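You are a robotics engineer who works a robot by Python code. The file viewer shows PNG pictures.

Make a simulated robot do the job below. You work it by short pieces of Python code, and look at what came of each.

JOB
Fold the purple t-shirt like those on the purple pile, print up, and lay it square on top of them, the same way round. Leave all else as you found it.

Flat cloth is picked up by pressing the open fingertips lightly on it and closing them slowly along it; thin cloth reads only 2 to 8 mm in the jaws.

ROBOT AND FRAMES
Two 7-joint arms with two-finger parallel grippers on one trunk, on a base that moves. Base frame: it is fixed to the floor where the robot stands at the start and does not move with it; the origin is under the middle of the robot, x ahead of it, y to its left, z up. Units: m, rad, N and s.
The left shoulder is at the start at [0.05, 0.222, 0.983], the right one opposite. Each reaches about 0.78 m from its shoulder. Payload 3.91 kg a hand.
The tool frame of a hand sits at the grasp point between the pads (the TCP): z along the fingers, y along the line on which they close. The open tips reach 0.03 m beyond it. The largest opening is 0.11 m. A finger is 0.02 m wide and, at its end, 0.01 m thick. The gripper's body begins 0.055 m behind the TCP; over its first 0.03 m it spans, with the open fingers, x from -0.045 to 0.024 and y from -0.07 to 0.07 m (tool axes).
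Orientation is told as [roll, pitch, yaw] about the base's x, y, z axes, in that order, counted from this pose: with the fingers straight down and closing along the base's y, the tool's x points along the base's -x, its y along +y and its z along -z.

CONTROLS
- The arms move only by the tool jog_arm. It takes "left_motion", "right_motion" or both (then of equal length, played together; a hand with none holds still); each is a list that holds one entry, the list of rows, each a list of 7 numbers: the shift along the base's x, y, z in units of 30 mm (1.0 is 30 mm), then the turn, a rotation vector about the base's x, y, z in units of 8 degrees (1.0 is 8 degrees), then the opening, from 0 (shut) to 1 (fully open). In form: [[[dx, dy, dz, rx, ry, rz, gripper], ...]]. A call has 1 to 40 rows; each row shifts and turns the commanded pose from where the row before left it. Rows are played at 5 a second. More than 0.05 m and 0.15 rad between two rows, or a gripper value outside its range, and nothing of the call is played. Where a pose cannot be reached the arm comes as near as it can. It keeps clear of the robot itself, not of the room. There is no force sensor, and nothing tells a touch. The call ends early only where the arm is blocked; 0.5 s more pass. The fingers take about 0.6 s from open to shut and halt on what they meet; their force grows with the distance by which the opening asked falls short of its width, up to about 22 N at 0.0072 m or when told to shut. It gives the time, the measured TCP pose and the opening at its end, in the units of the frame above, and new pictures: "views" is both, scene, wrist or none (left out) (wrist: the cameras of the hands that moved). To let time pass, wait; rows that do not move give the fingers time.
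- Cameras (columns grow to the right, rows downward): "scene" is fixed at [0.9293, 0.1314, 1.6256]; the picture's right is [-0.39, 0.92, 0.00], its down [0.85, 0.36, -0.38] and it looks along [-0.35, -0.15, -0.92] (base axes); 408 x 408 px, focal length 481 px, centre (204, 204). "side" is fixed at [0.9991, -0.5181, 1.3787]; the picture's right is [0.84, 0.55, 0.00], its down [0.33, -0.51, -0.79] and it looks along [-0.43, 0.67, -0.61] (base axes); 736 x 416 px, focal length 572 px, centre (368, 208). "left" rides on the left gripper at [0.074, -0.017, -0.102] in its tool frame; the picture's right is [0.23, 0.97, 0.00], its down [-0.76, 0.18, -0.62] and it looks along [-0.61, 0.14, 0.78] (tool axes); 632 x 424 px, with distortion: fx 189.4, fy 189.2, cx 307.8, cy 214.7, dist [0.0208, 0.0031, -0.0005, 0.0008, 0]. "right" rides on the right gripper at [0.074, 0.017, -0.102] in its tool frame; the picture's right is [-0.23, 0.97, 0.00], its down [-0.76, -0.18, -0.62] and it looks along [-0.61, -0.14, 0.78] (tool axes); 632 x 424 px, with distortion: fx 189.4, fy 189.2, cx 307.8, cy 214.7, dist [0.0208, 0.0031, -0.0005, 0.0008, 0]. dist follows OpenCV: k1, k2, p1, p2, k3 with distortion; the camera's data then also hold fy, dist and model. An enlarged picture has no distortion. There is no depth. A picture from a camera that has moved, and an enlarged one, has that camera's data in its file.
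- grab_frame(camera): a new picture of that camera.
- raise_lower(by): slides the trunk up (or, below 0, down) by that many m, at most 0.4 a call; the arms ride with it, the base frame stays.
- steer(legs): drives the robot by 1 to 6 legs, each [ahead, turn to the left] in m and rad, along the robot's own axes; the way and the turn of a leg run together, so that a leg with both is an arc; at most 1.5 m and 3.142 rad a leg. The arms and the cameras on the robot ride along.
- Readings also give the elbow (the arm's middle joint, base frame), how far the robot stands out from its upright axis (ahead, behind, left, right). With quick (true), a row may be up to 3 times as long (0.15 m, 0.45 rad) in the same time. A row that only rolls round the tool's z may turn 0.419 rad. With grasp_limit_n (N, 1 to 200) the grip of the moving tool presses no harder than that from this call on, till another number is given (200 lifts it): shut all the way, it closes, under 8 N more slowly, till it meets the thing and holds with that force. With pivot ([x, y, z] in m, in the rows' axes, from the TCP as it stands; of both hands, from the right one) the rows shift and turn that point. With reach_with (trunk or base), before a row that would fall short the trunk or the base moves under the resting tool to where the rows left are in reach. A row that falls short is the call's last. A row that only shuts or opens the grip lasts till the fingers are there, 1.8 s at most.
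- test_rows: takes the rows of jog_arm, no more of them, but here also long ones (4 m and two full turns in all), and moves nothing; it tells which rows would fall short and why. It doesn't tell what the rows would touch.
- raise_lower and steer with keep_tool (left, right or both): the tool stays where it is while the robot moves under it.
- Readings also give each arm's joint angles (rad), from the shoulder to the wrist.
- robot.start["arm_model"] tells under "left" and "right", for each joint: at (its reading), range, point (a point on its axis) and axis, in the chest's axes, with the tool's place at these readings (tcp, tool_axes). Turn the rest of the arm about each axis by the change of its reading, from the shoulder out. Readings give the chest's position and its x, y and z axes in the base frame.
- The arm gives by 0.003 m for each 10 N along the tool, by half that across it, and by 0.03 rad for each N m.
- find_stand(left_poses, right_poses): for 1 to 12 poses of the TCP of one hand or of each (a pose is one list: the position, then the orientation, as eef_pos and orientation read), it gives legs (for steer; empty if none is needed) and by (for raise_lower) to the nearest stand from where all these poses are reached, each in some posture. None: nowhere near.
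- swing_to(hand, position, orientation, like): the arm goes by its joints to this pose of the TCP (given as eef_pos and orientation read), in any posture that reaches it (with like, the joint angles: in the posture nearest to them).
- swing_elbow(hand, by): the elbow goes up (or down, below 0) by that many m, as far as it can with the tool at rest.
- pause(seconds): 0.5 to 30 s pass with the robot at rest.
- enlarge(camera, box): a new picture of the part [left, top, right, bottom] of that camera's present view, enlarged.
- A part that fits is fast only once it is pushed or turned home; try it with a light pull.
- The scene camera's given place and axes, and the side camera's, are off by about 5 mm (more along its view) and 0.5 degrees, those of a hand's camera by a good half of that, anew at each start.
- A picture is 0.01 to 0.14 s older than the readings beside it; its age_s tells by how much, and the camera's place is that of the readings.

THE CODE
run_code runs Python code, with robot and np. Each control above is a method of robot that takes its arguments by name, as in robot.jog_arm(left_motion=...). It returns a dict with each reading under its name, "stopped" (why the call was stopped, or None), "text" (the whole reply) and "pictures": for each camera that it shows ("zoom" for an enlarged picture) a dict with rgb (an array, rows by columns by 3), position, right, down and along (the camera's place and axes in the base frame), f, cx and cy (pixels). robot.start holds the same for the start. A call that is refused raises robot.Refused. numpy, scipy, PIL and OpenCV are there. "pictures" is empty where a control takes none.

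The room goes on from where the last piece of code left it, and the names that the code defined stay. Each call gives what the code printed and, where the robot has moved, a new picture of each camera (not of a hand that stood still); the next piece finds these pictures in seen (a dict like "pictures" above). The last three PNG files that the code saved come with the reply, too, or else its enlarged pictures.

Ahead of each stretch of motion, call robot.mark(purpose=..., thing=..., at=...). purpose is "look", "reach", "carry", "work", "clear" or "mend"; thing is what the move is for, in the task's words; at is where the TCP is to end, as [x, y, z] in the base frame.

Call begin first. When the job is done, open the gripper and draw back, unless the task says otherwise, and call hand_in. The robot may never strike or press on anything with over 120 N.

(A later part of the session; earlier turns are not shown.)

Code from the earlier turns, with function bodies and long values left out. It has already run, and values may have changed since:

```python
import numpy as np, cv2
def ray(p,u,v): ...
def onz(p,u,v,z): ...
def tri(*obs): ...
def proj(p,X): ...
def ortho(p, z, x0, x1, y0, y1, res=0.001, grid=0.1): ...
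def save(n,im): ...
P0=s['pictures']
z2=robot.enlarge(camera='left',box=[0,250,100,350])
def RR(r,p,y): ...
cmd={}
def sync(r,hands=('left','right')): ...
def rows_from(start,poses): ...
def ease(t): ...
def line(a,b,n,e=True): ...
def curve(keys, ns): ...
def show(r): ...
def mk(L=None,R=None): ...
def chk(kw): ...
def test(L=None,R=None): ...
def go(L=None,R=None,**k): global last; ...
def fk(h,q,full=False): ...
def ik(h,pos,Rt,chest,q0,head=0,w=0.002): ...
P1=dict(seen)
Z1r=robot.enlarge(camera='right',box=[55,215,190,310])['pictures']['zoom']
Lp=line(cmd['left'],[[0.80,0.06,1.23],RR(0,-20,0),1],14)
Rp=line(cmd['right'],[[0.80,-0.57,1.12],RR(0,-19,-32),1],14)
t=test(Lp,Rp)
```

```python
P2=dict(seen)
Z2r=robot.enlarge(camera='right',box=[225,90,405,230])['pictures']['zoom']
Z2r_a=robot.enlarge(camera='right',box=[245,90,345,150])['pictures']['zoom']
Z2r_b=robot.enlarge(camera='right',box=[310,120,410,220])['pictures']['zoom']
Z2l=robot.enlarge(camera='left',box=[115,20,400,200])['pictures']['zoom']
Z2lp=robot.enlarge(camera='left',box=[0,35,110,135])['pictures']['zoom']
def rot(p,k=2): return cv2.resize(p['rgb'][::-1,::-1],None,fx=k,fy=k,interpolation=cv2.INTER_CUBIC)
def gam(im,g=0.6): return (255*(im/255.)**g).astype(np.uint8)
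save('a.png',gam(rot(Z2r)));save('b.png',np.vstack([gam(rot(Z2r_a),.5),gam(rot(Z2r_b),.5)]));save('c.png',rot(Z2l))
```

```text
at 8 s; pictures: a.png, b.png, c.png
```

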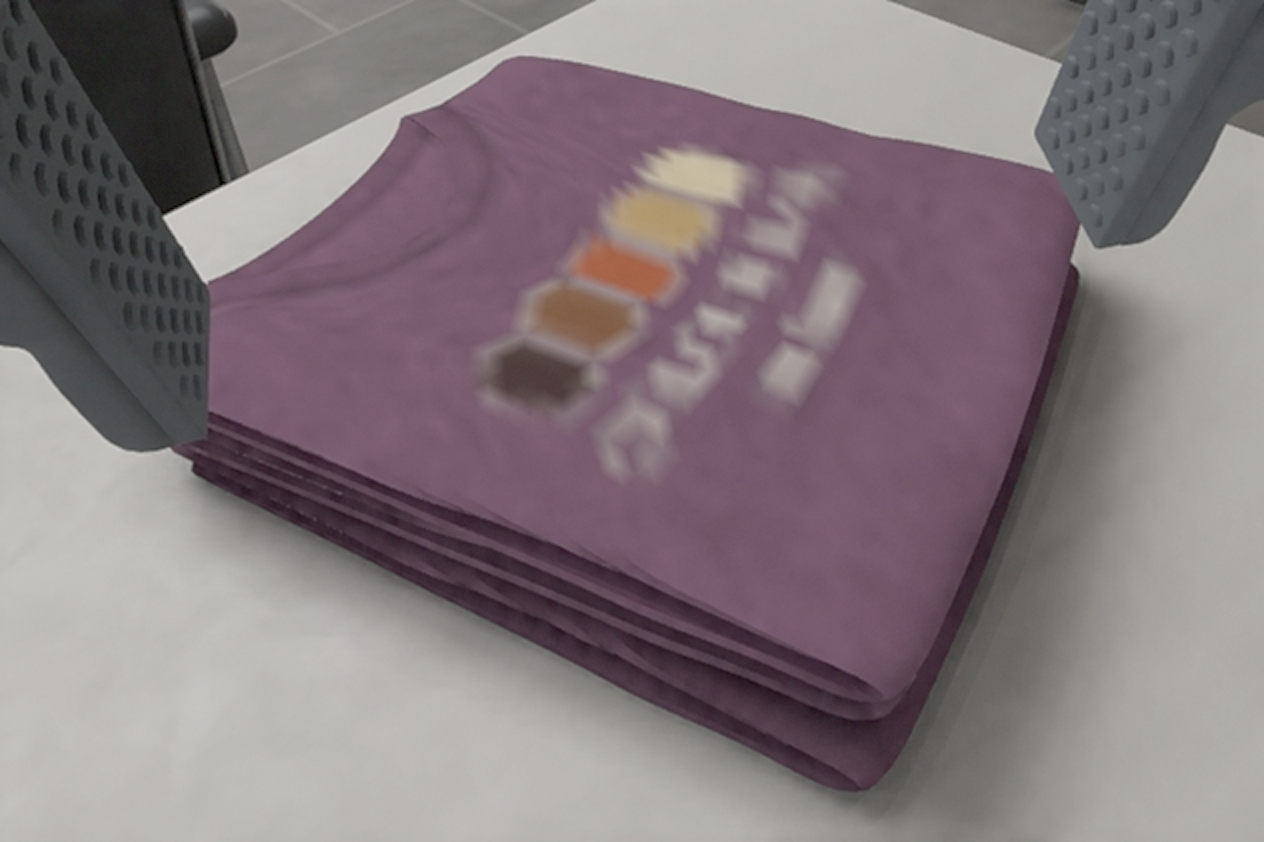

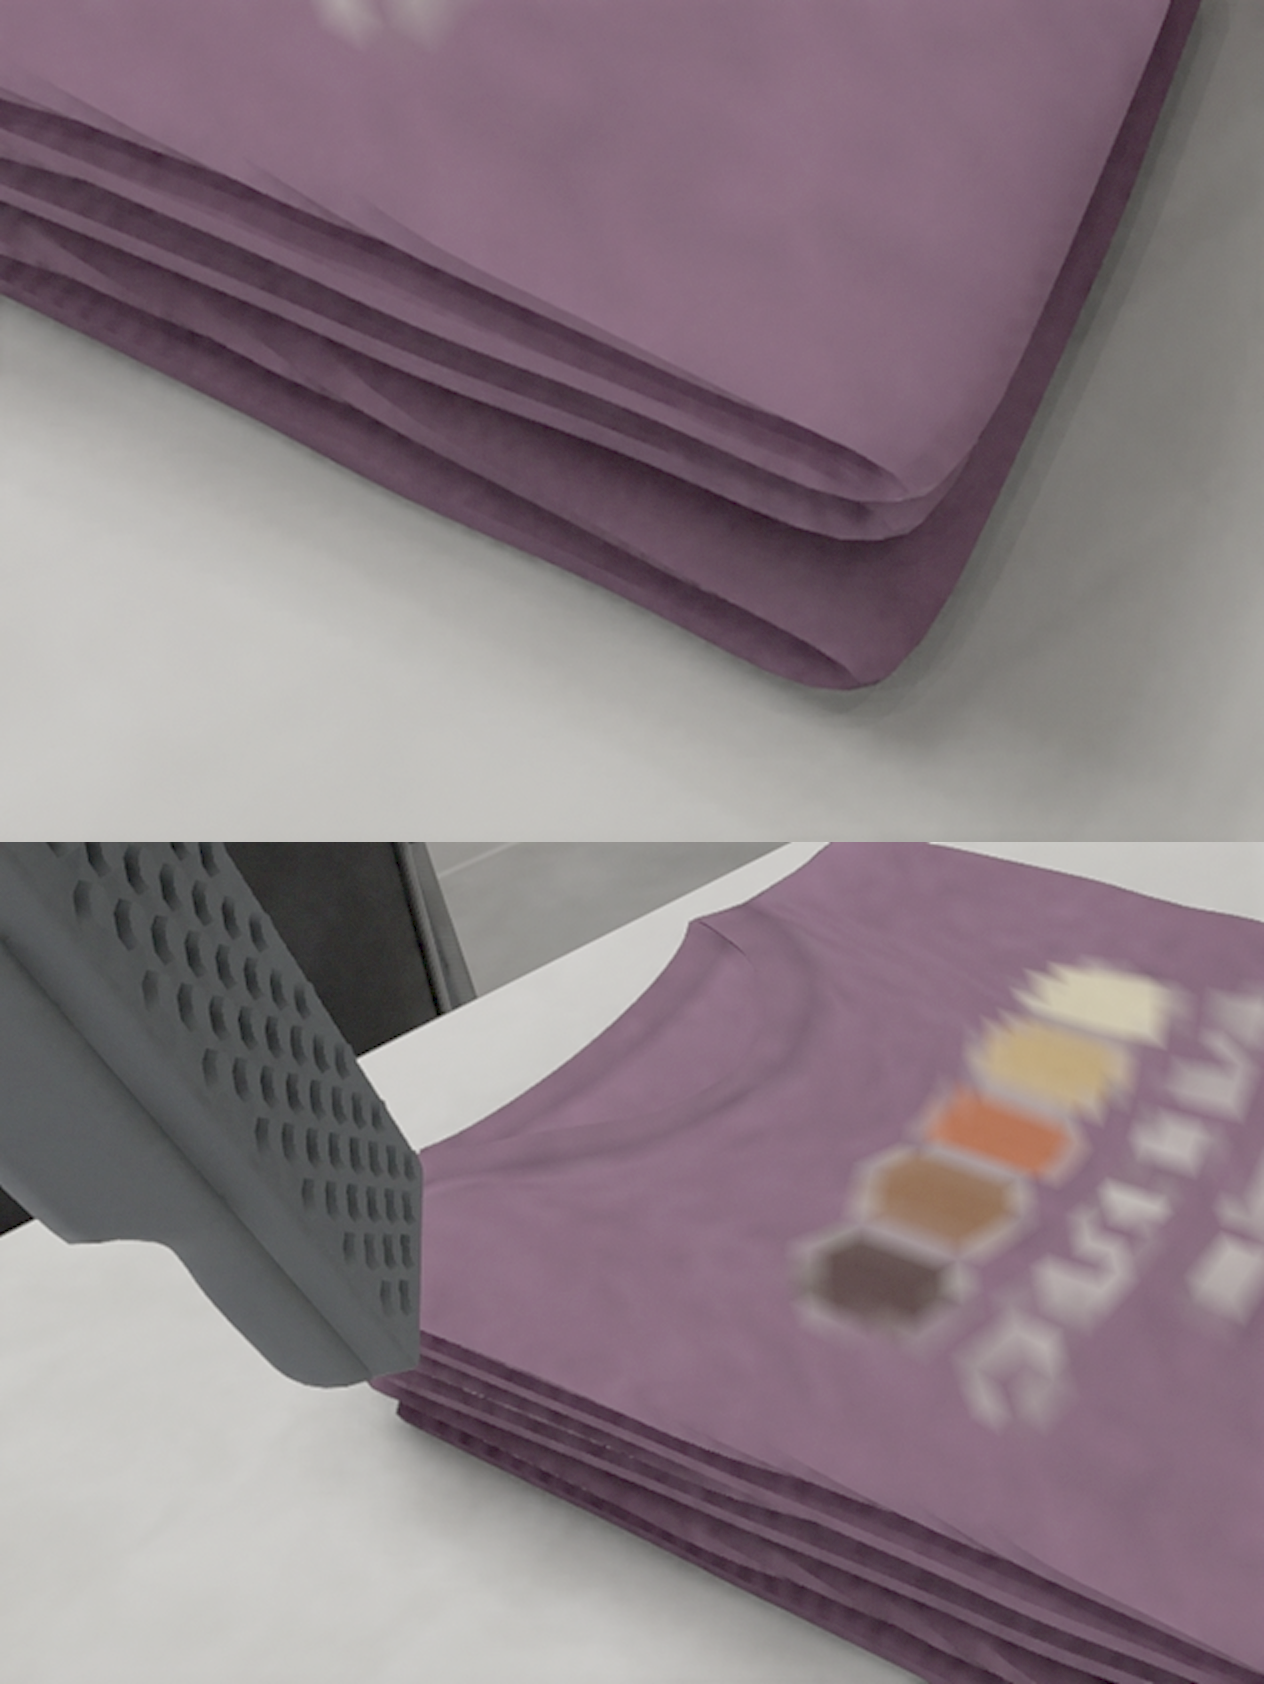

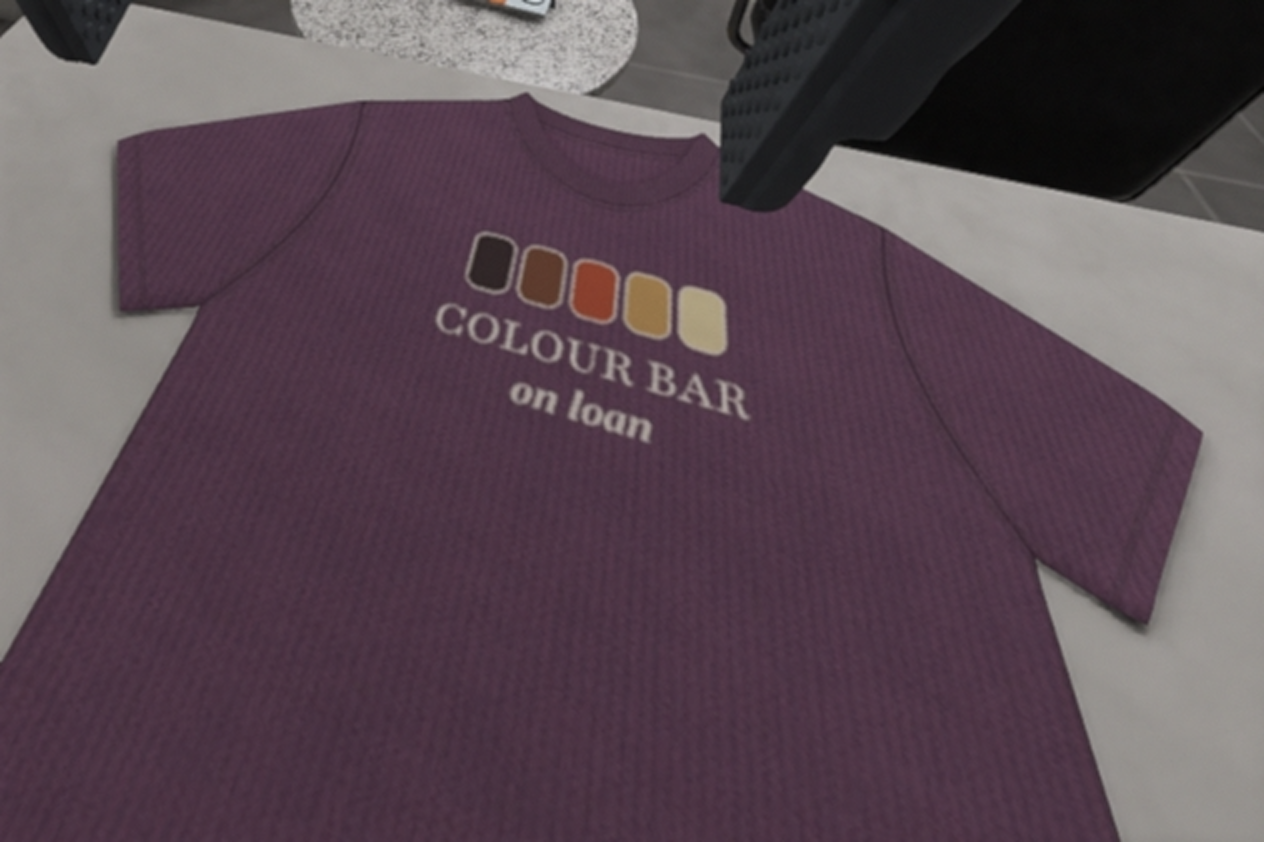

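```python
save('a.png',ortho(Z2l,0.802,0.8,1.35,-0.5,0.45,0.0007,0.05))
save('b.png',gam(rot(Z2lp),.5))
# pile features: orange swatch centre and near-left top corner
def fromrot(p,u,v,k=2):
    h,w=p['rgb'].shape[:2];return (p,w-u/k,h-v/k)
print(tri(fromrot(Z2r,625,268),(Z1r,415,310)))
print(tri(fromrot(Z2r,690,175),(Z1r,365,346)))
print(tri(fromrot(Z2r,885,698),(Z1r,300,120)))
print(tri(fromrot(Z2r,865,785),(Z1r,362,69)))
save('c.png',gam(ortho(Z2r,0.857,0.75,1.25,-0.95,-0.45,0.0005,0.05)))
```

```text
(array([ 1.0152, -0.7297,  0.8578]), [0.0087, 0.0087])
(array([ 1.0398, -0.7916,  0.8616]), [0.0066, 0.0066])
(array([ 0.8316, -0.6602,  0.8484]), [0.0012, 0.0012])
(array([ 0.8323, -0.6529,  0.807 ]), [0.0014, 0.0014])
at 8 s; pictures: a.png, b.png, c.png
```

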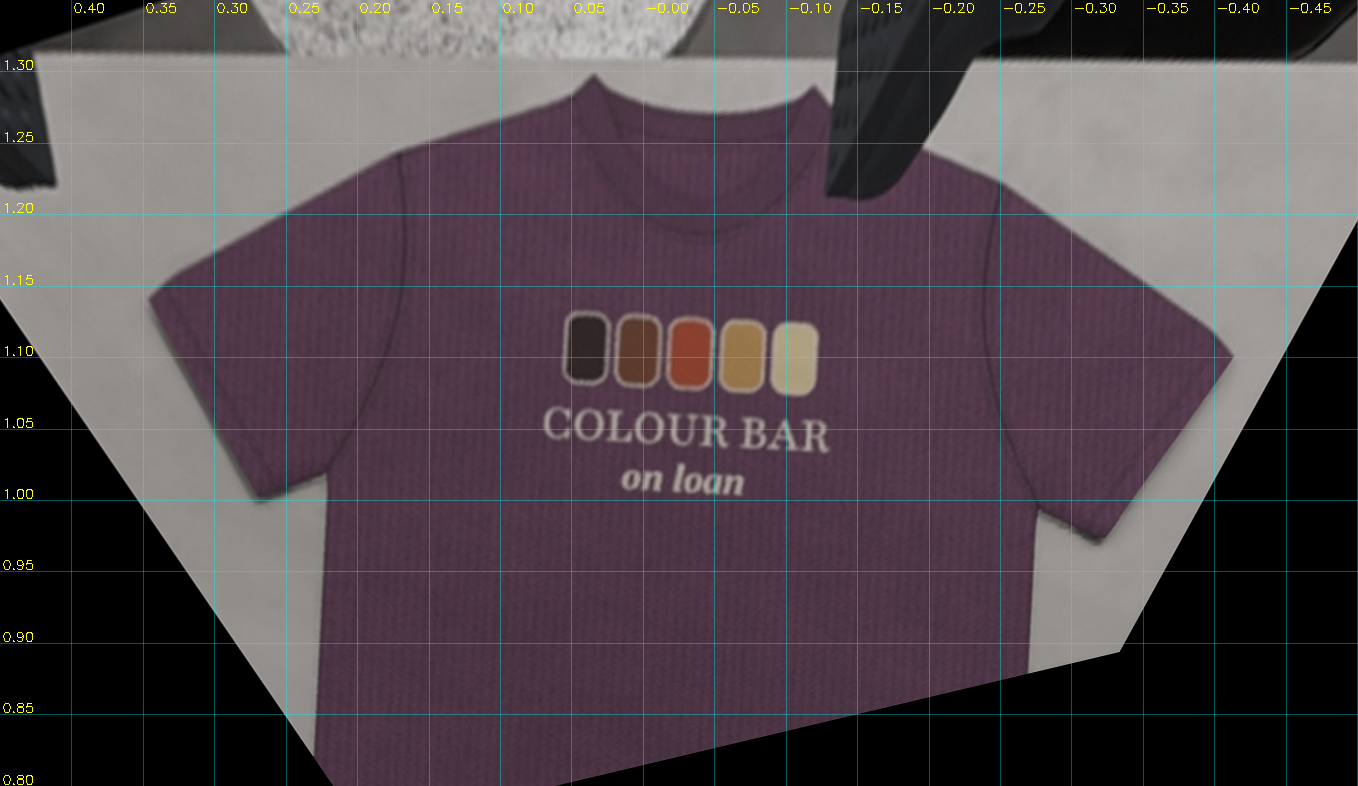

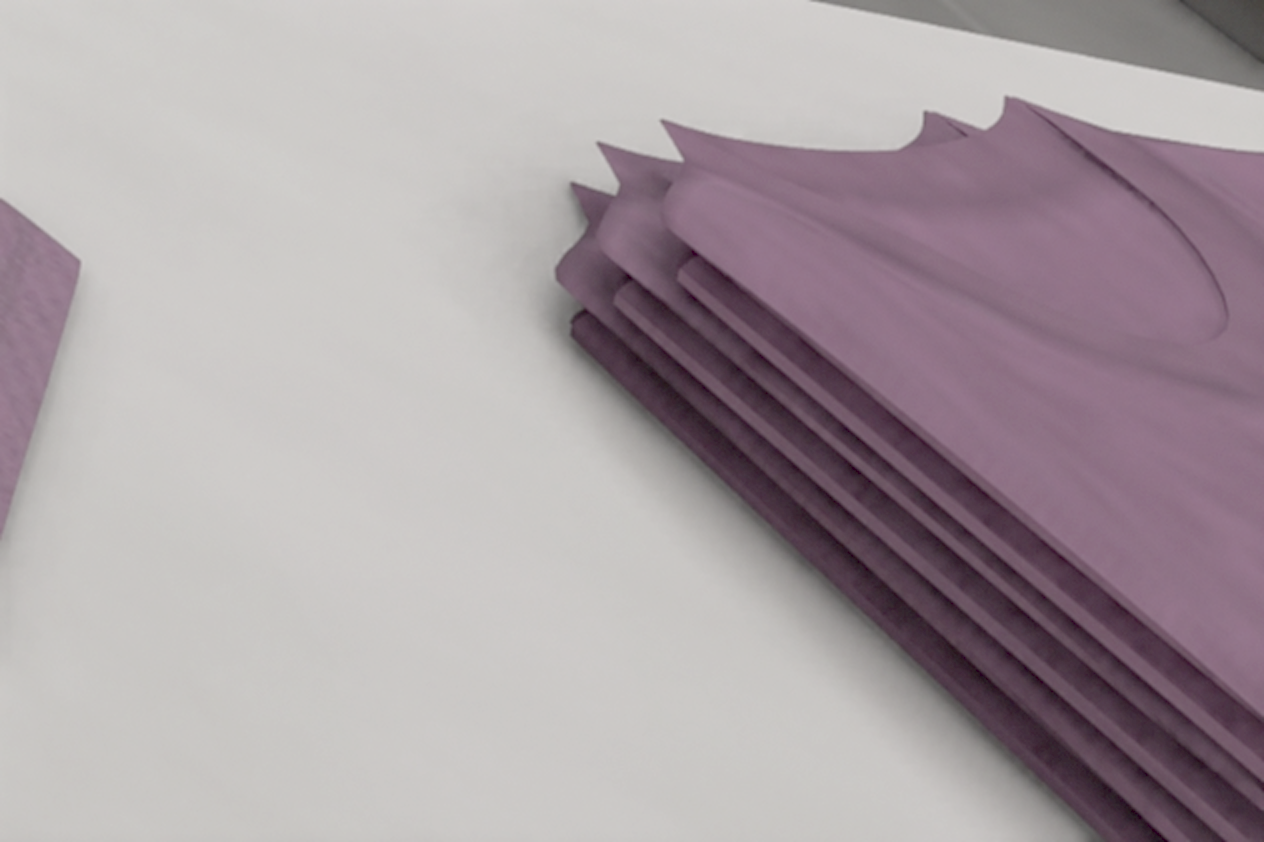

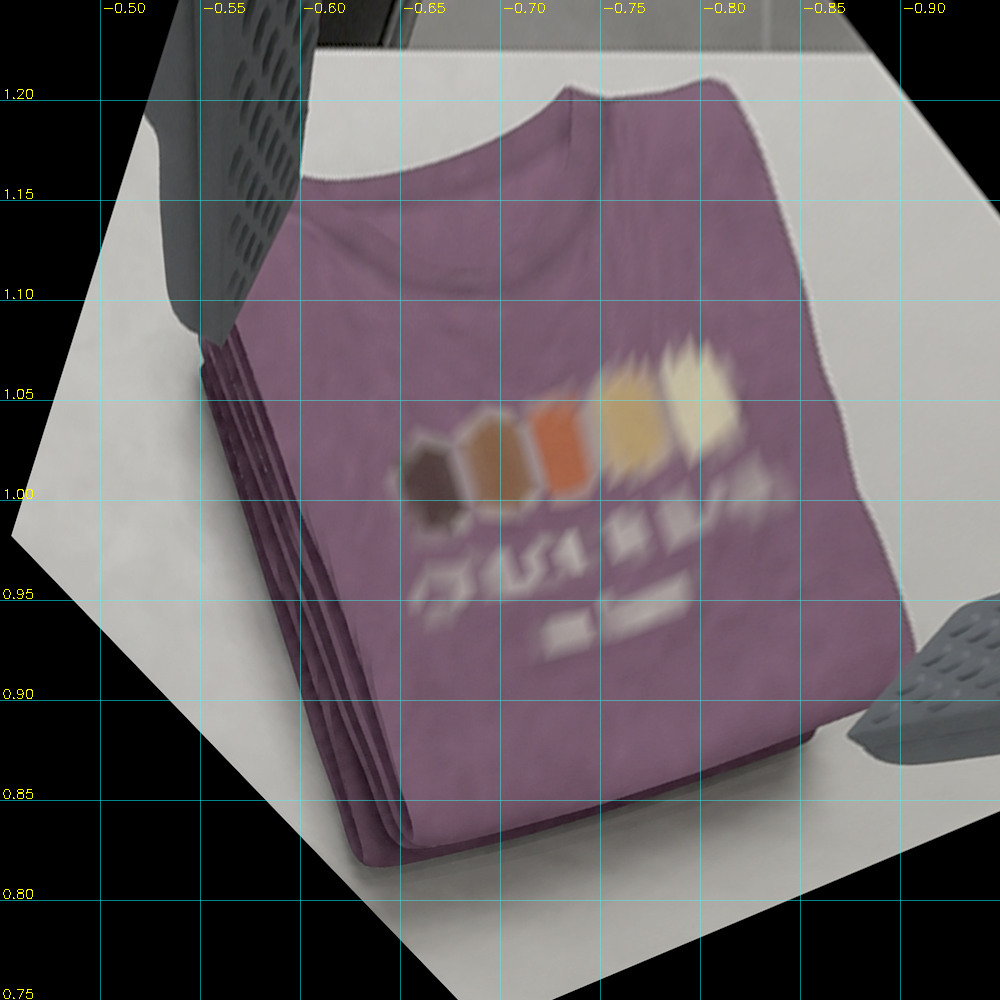

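```python
a=robot.enlarge(camera='right',box=[440,40,540,110])['pictures']['zoom']
b=robot.enlarge(camera='left',box=[225,140,315,195])['pictures']['zoom']
c=robot.enlarge(camera='side',box=[180,310,300,380])['pictures']['zoom']
d=robot.enlarge(camera='side',box=[620,230,736,300])['pictures']['zoom']
e=robot.enlarge(camera='scene',box=[270,200,340,270])['pictures']['zoom']
save('a.png',np.vstack([gam(rot(a)),gam(rot(b))]))
save('b.png',np.vstack([gam(cv2.resize(x['rgb'],None,fx=2,fy=2,interpolation=cv2.INTER_CUBIC)) for x in (c,d)]))
save('c.png',gam(cv2.resize(e['rgb'],None,fx=2,fy=2,interpolation=cv2.INTER_CUBIC)))
```

```text
at 8 s; pictures: a.png, b.png, c.png
```

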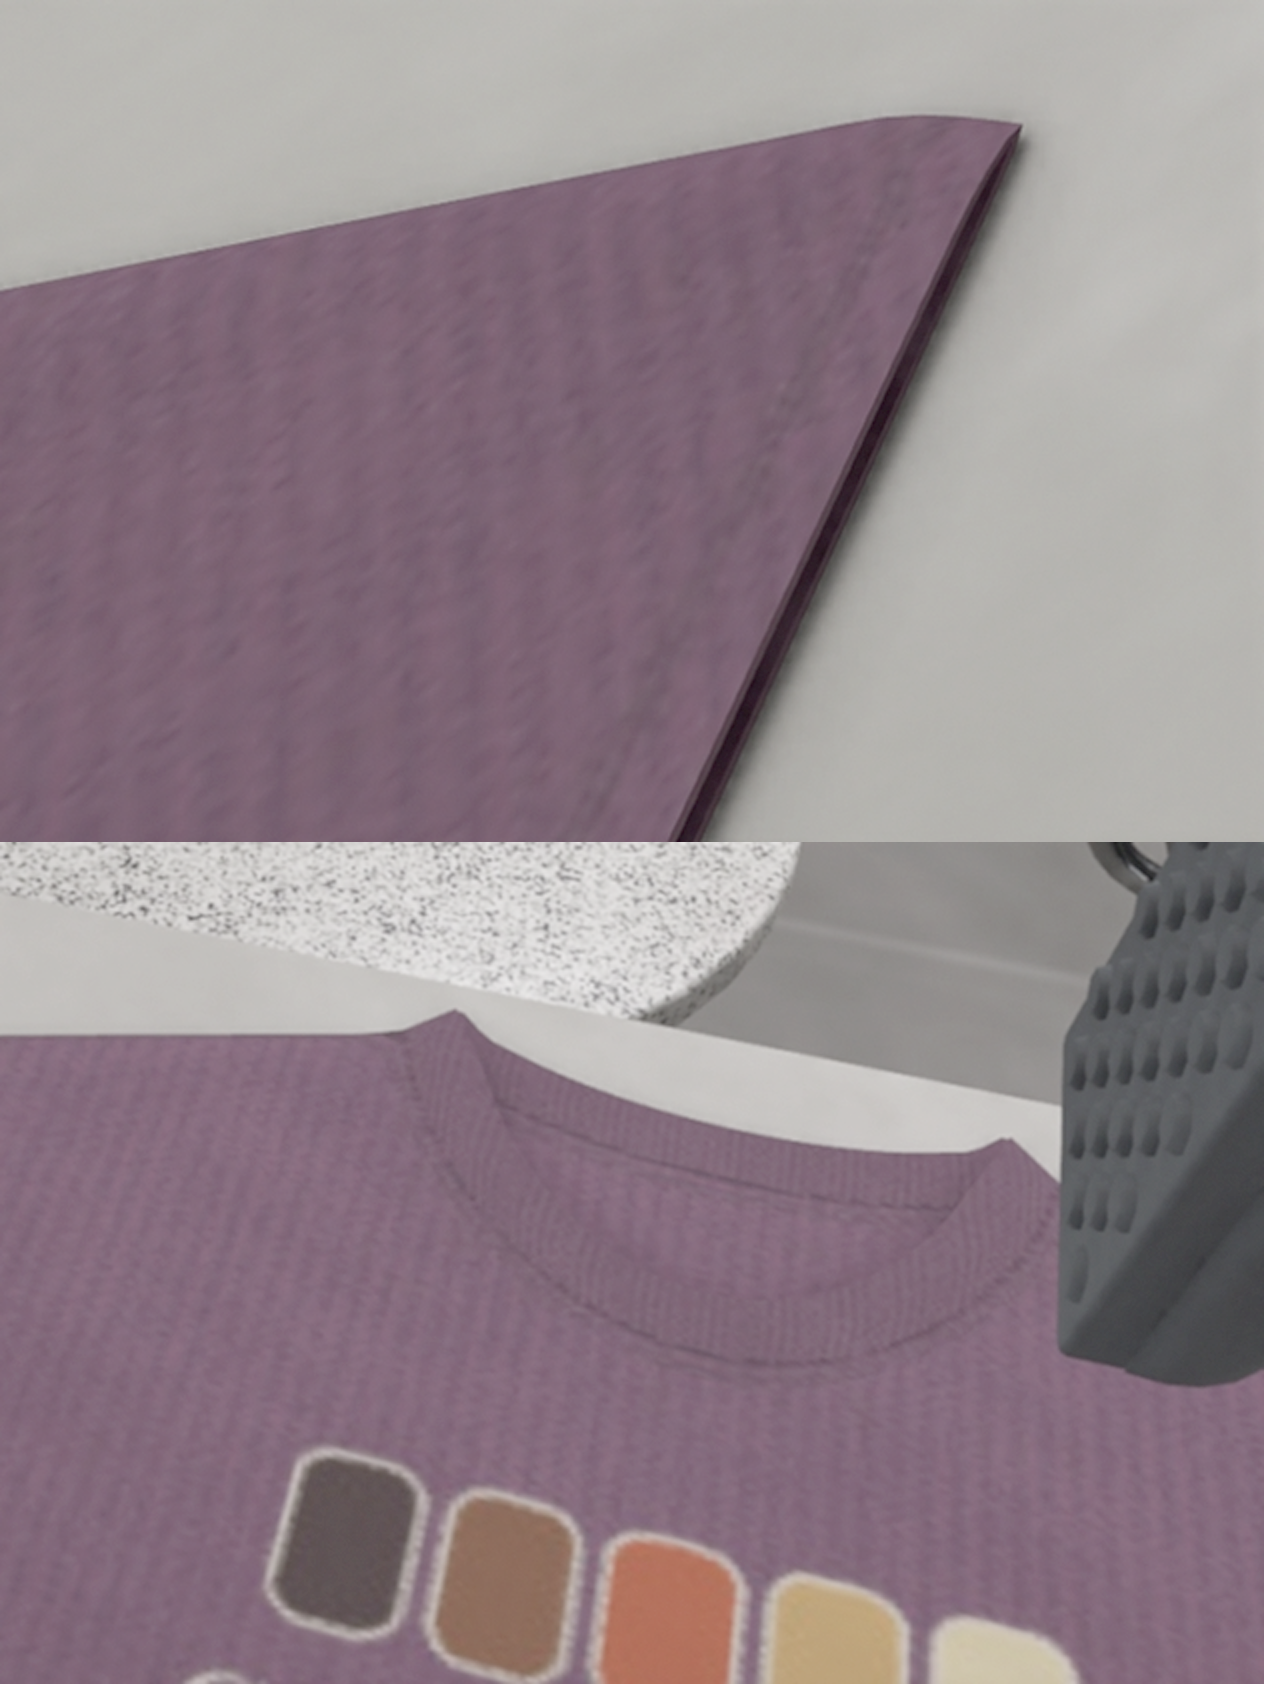

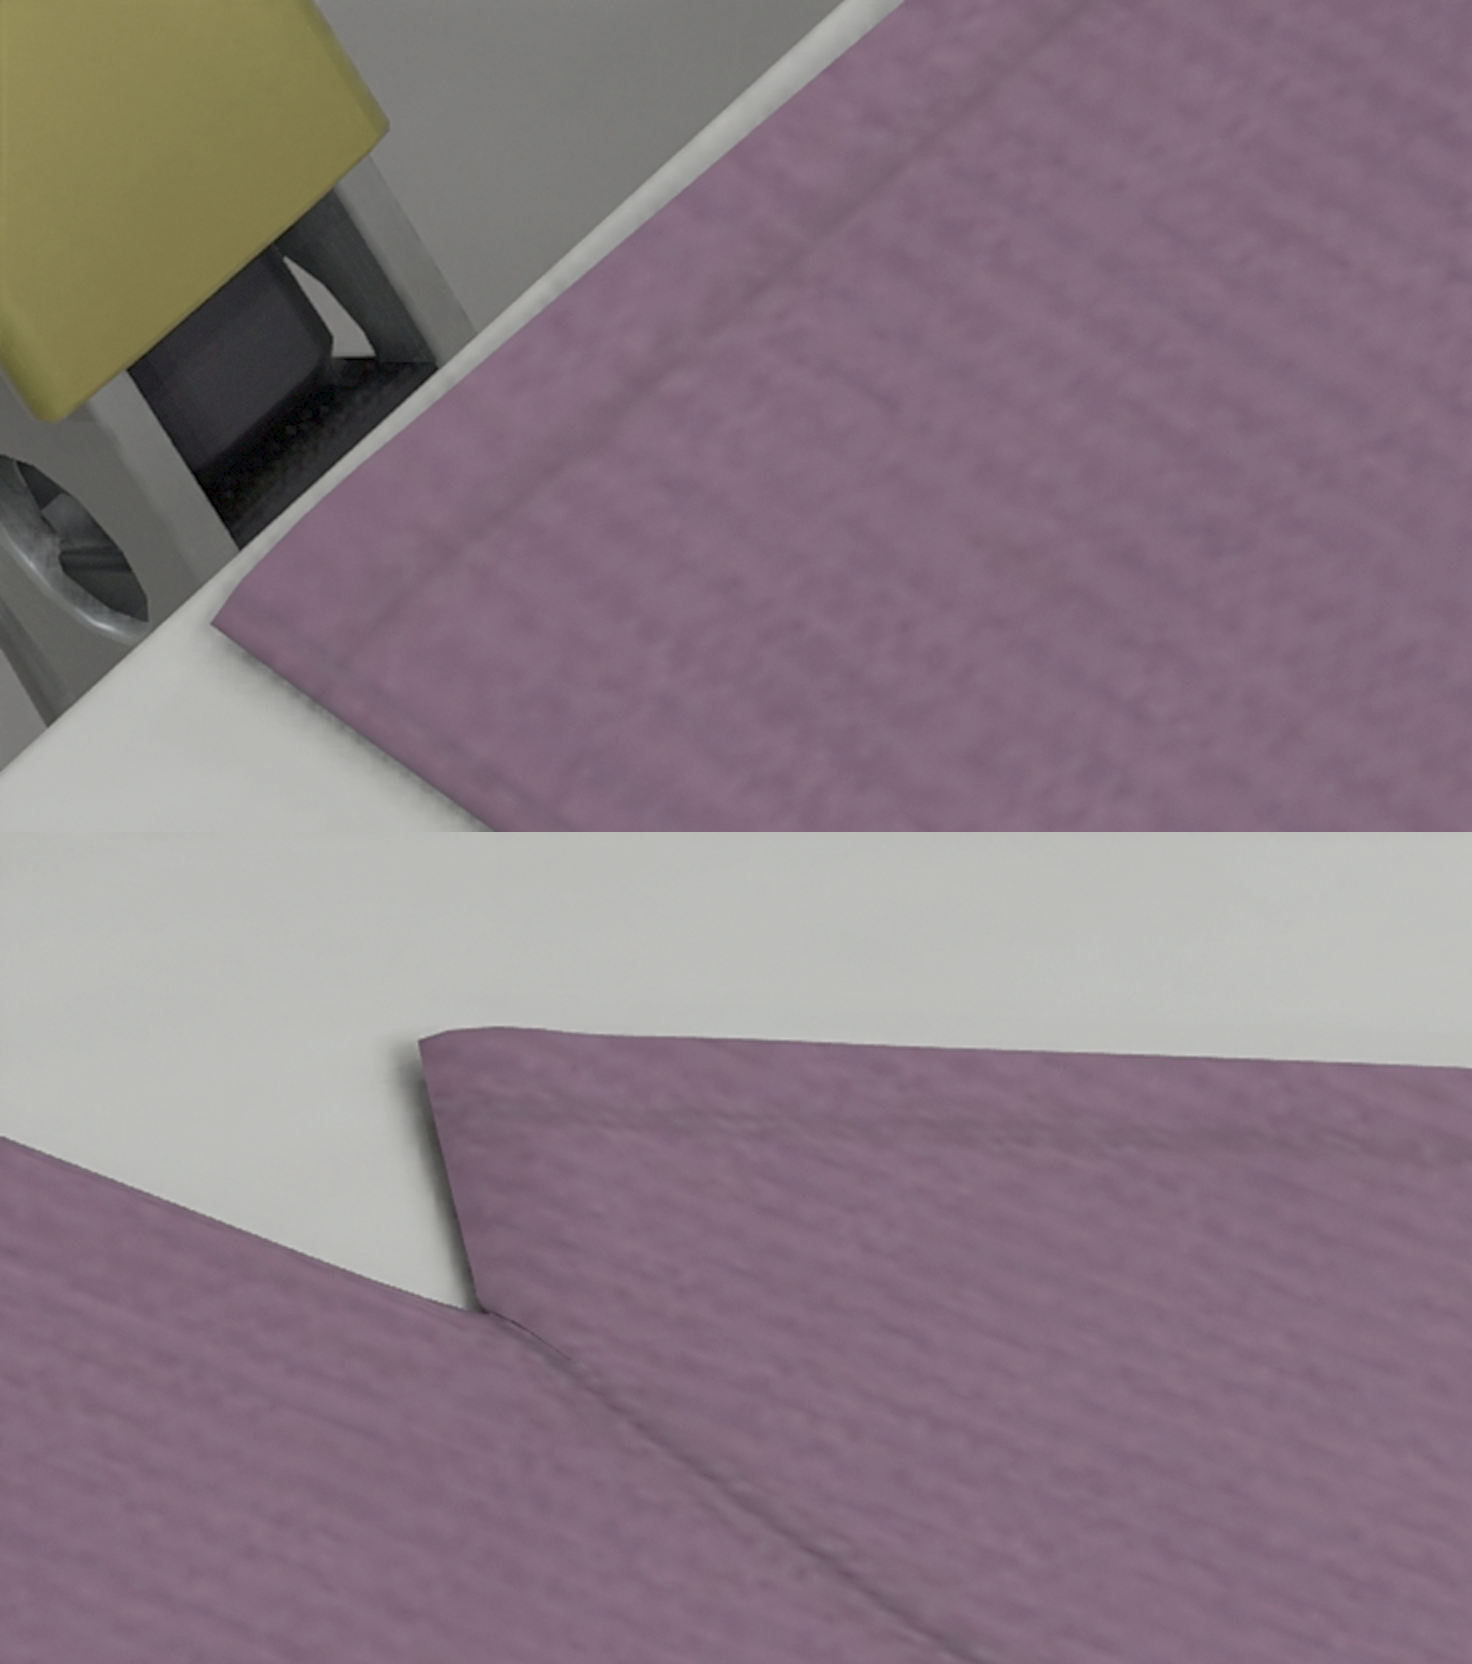

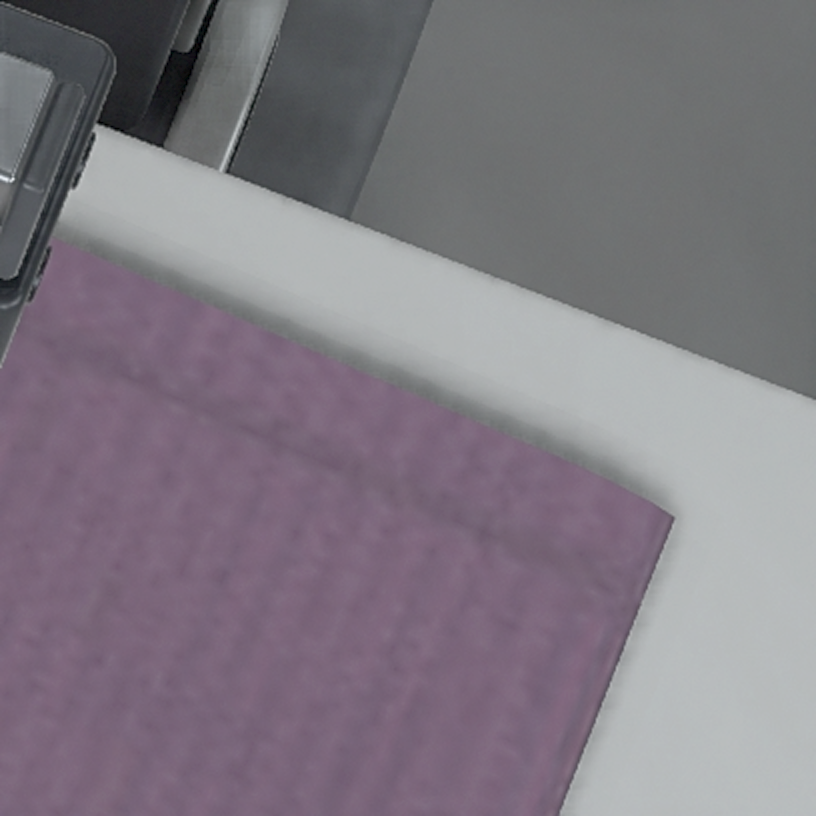

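```python
for n,p,u,v in [('own leg L',P0['left'],893/2.5,362/2.5),('leg2',P0['left'],1135/2.5,517/2.5),('leg3',P0['left'],1285/2.5,548/2.5),('R cam leg',P0['right'],1115/2.5,258/2.5),('R cam leg right',P0['right'],420/2.5,425/2.5),('R leg other',P0['right'],55/2.5,610/2.5),('pillar',P0['side'],298,140),('pillar',P0['side'],315,133),('wall',P0['side'],232,120),('shelf',P0['side'],625,72),('l2',P1['left'],470,161),('l3',P1['left'],533,177),('l2',P2['left'],565,60)]:
    print(n,onz(p,u,v,0))
print('other table corner',tri((P0['side'],663,12),(P0['left'],1520/2.5,838/2.5)))
ims=[ortho(p,0.0,-0.6,2.2,-1.6,1.8,0.004,0.2) for p in (P0['left'],P0['right'],P1['left'],P0['side'])]
save('a.png',np.vstack([np.hstack(ims[:2]),np.hstack(ims[2:])]))
a=robot.enlarge(camera='left',box=[400,0,632,330])['pictures']['zoom']
save('b.png',gam(rot(a)))
a=robot.enlarge(camera='side',box=[40,60,300,300])['pictures']['zoom']
save('c.png',gam(cv2.resize(a['rgb'],None,fx=2,fy=2)))
```

```text
own leg L [0.6089 0.4682 0.    ]
leg2 [0.8687 1.3203 0.    ]
leg3 [0.8697 1.8239 0.    ]
R cam leg [0.6043 0.4774 0.    ]
R cam leg right [ 0.6009 -1.0242  0.    ]
R leg other [ 0.8994 -2.4653  0.    ]
pillar [-0.5516  1.257   0.    ]
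pillar [-0.5244  1.353   0.    ]
wall [-0.949  1.23  -0.   ]
shelf [0.5493 2.89   0.    ]
l2 [0.8664 1.3139 0.    ]
l3 [0.8772 1.8307 0.    ]
l2 [0.8726 1.3279 0.    ]
other table corner (array([0.8144, 1.2816, 0.8382]), [0.0043, 0.0043])
at 8 s; pictures: a.png, b.png, c.png
```

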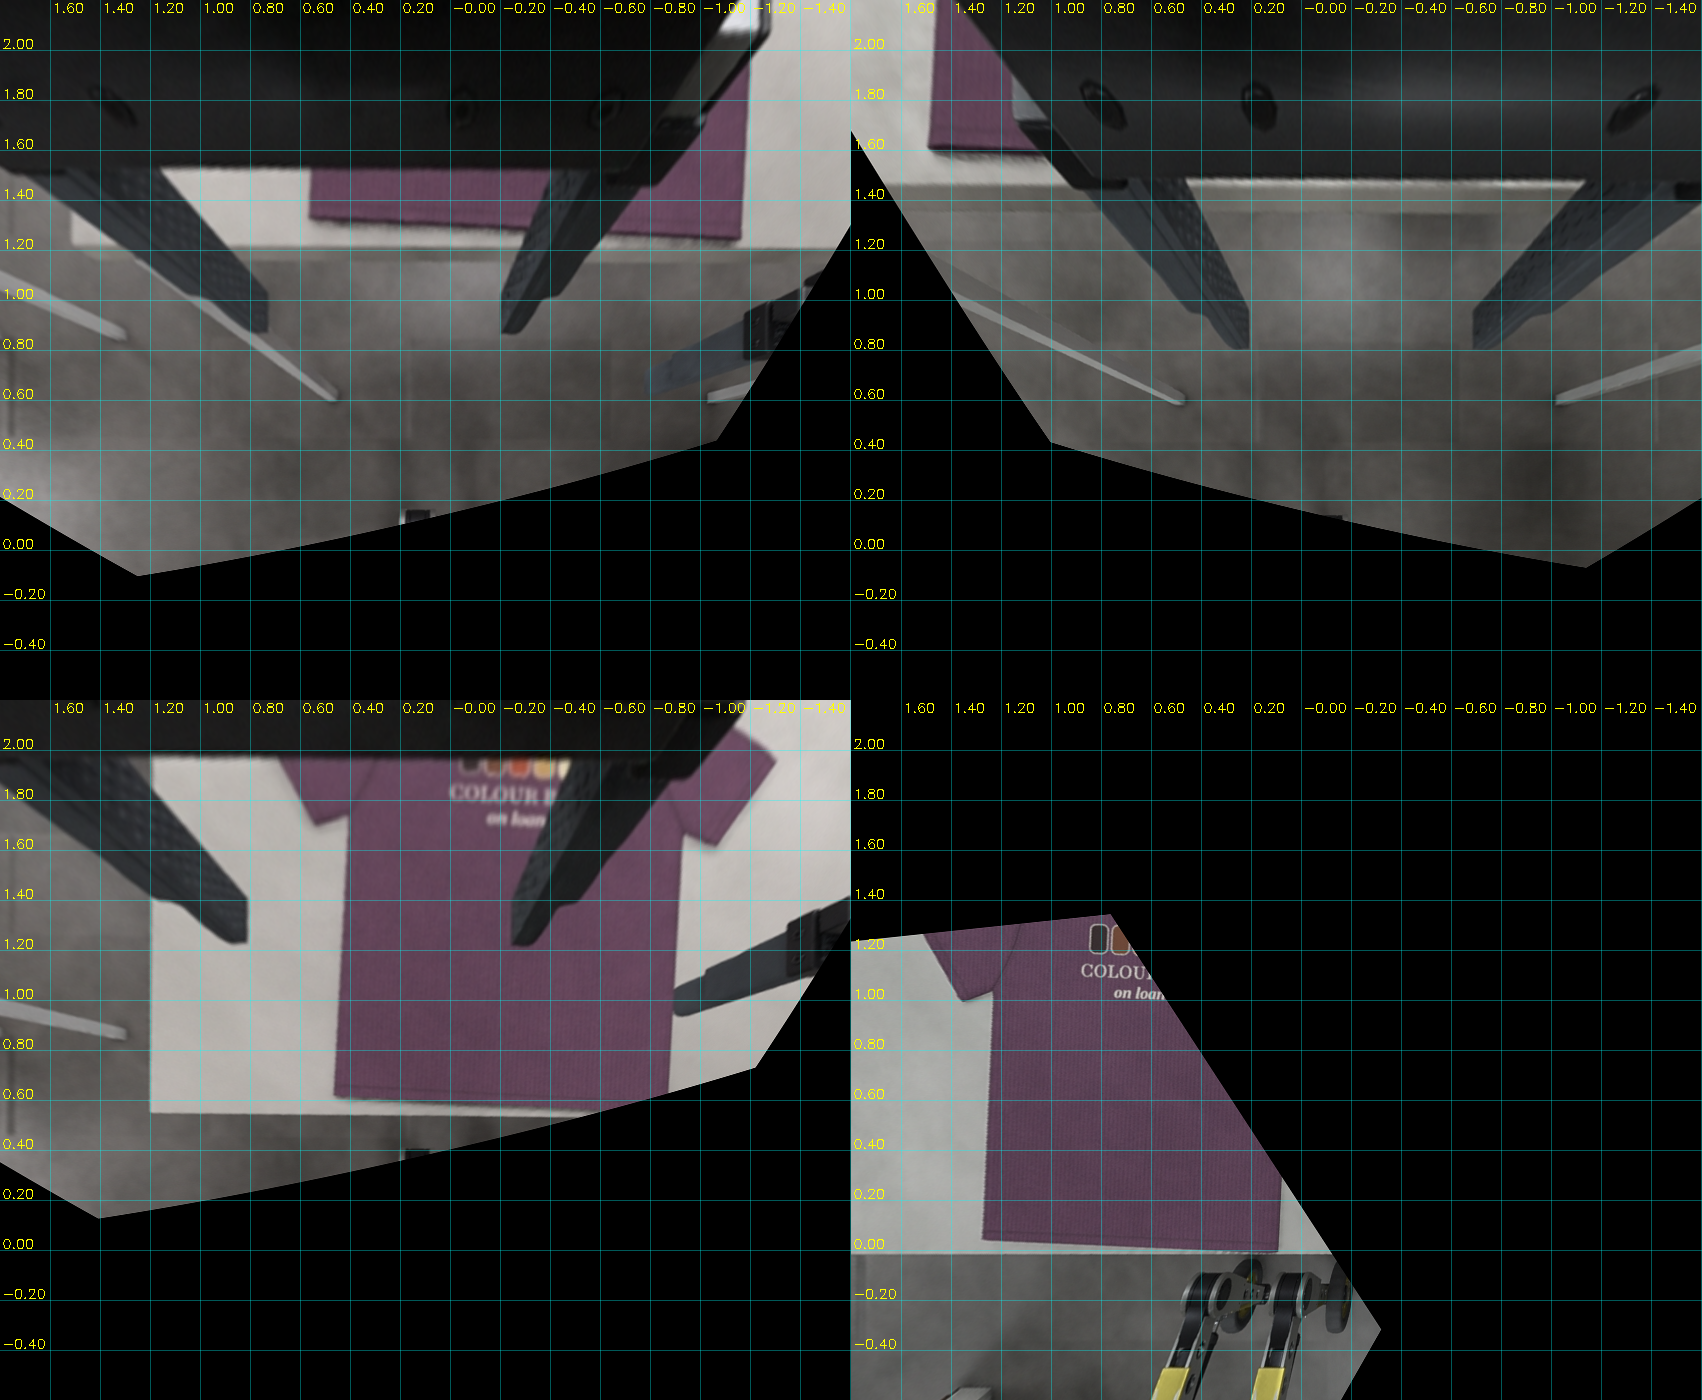

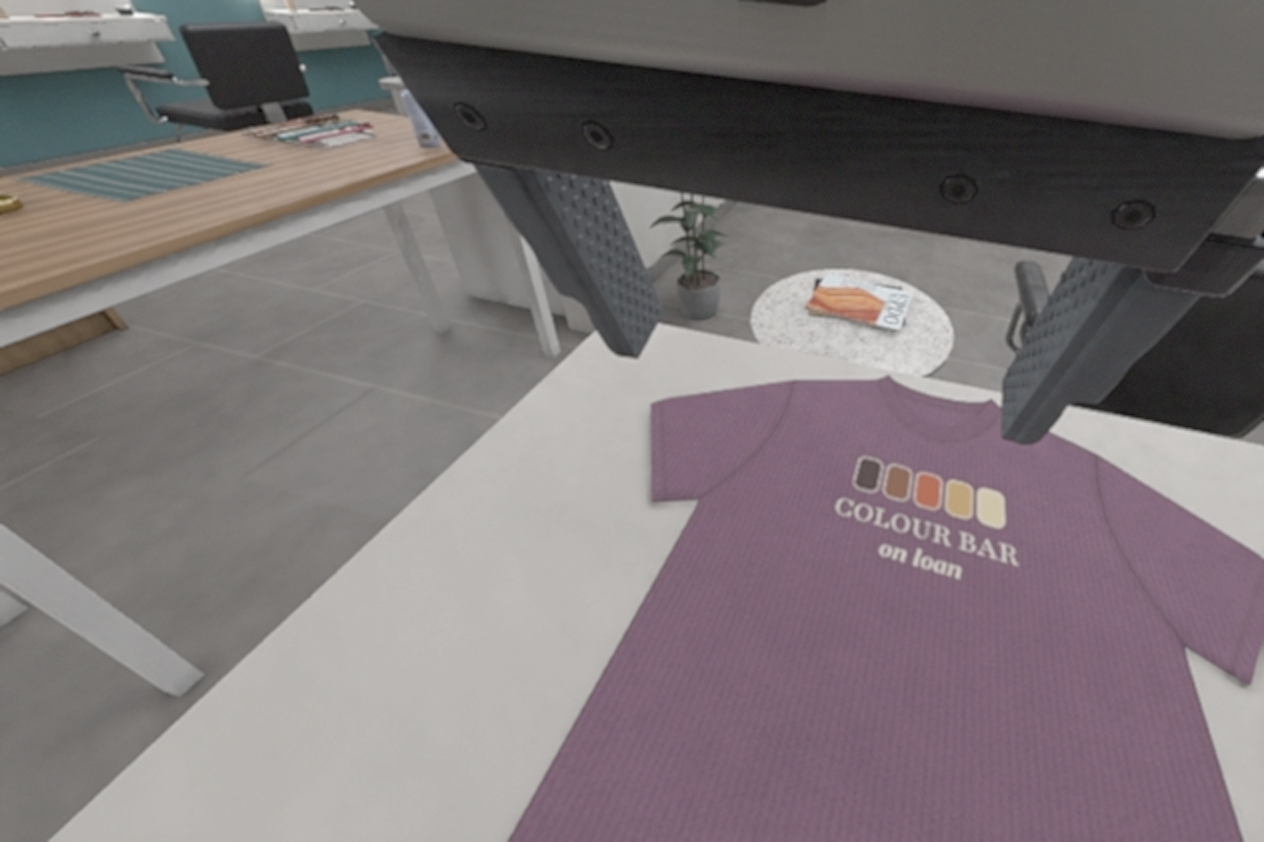

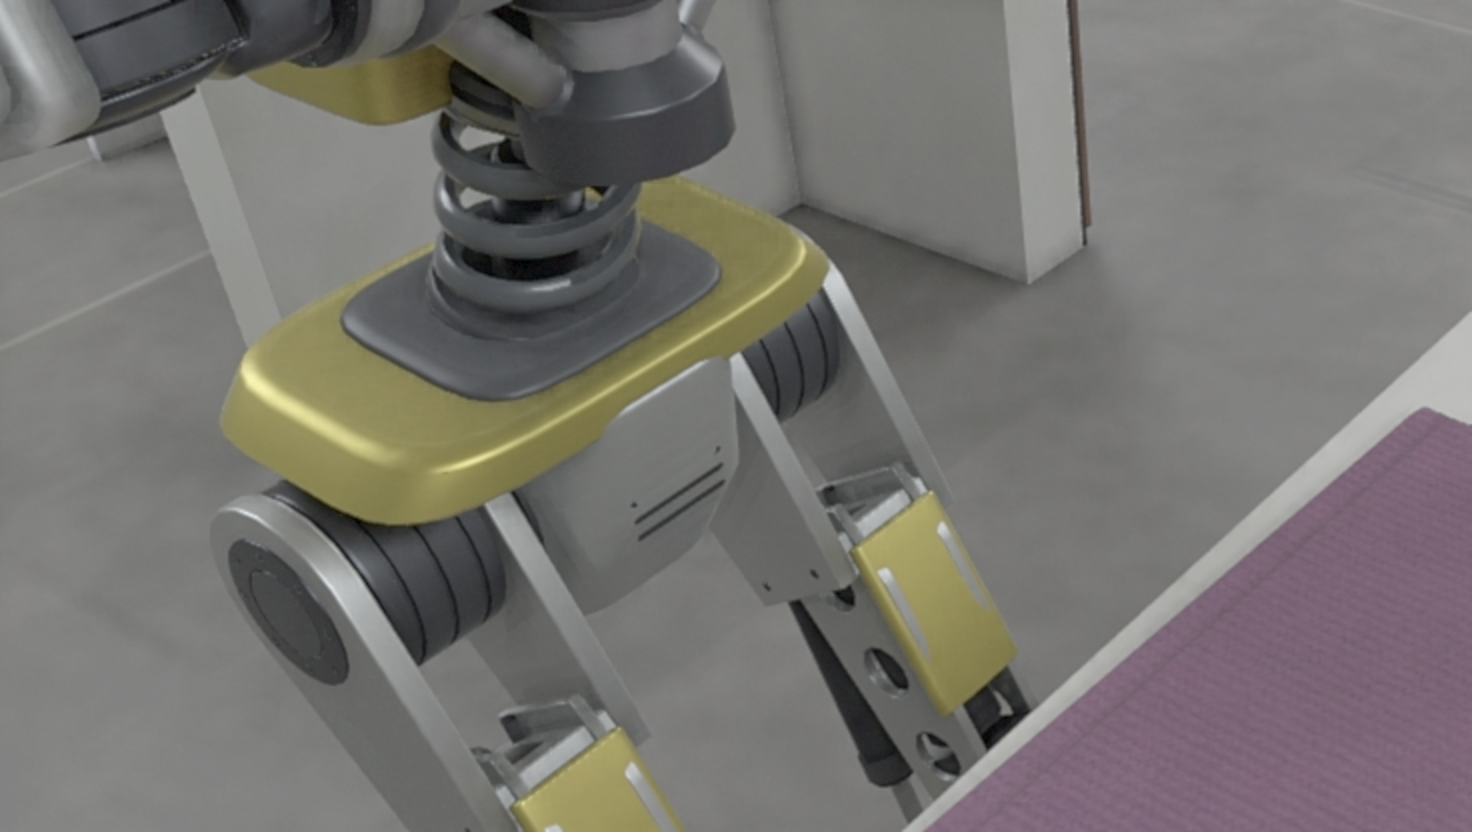

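```python
def ony(p,u,v,y):
    o,d=ray(p,u,v);return o+d*(y-o[1])/d[1]
Zs=a
for n,u,v,y in [('hip R',280,610,-0.19),('waist top',535,290,0),('pelvis front',665,385,0),('pelvis plate',680,520,0),('lidar front',690,150,0),('thigh top R',580,745,-0.12),('thigh top L',890,520,0.12),('thigh low L',985,680,0.12)]:
    print(n,ony(Zs,u/2,v/2,y)-[0.283,0,0])
# shirt landmarks from the top view made earlier (0.7 mm/px) and the fixed cameras
def opx(c,r): return np.array([1.35-r*.0007,0.45-c*.0007])
lm=dict(tipL=opx(594,74),tipR=opx(815,85),shL=opx(399,153),shR=opx(1001,183),pitL=opx(327,472),pitR=opx(1038,509),slL=opx(149,299),slR=opx(1234,356),orange=opx(690,353))
for k,v in lm.items(): print(k,v)
print(onz(P0['scene'],88,140,.803),onz(P0['scene'],327,244,.803),onz(P0['side'],197,361,.803),onz(P0['side'],411,178,.803),onz(P0['side'],653,271,.803))
b=robot.enlarge(camera='left',box=[480,215,632,330])['pictures']['zoom']
save('a.png',gam(rot(b)))
save('b.png',gam(cv2.resize(P1['left']['rgb'][::-1,::-1][:260,:260],None,fx=4,fy=4,interpolation=cv2.INTER_CUBIC)))
```

```text
hip R [-0.0349 -0.19    0.8007]
waist top [-0.0673  0.      0.8622]
pelvis front [0.0189 0.     0.8361]
pelvis plate [0.0063 0.     0.7469]
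lidar front [0.0723 0.     0.9789]
thigh top R [ 0.054  -0.12    0.7067]
thigh top L [0.0342 0.12   0.6813]
thigh low L [0.0942 0.12   0.5867]
tipL [1.2982 0.0342]
tipR [ 1.2905 -0.1205]
shL [1.2429 0.1707]
shR [ 1.2219 -0.2507]
pitL [1.0196 0.2211]
pitR [ 0.9937 -0.2766]
slL [1.1407 0.3457]
slR [ 1.1008 -0.4138]
orange [ 1.1029 -0.033 ]
[ 0.5773 -0.2655  0.803 ] [0.5988 0.2305 0.803 ] [ 0.5804 -0.2607  0.803 ] [0.6033 0.2294 0.803 ] [1.0158 0.2133 0.803 ]
at 8 s; pictures: a.png, b.png
```

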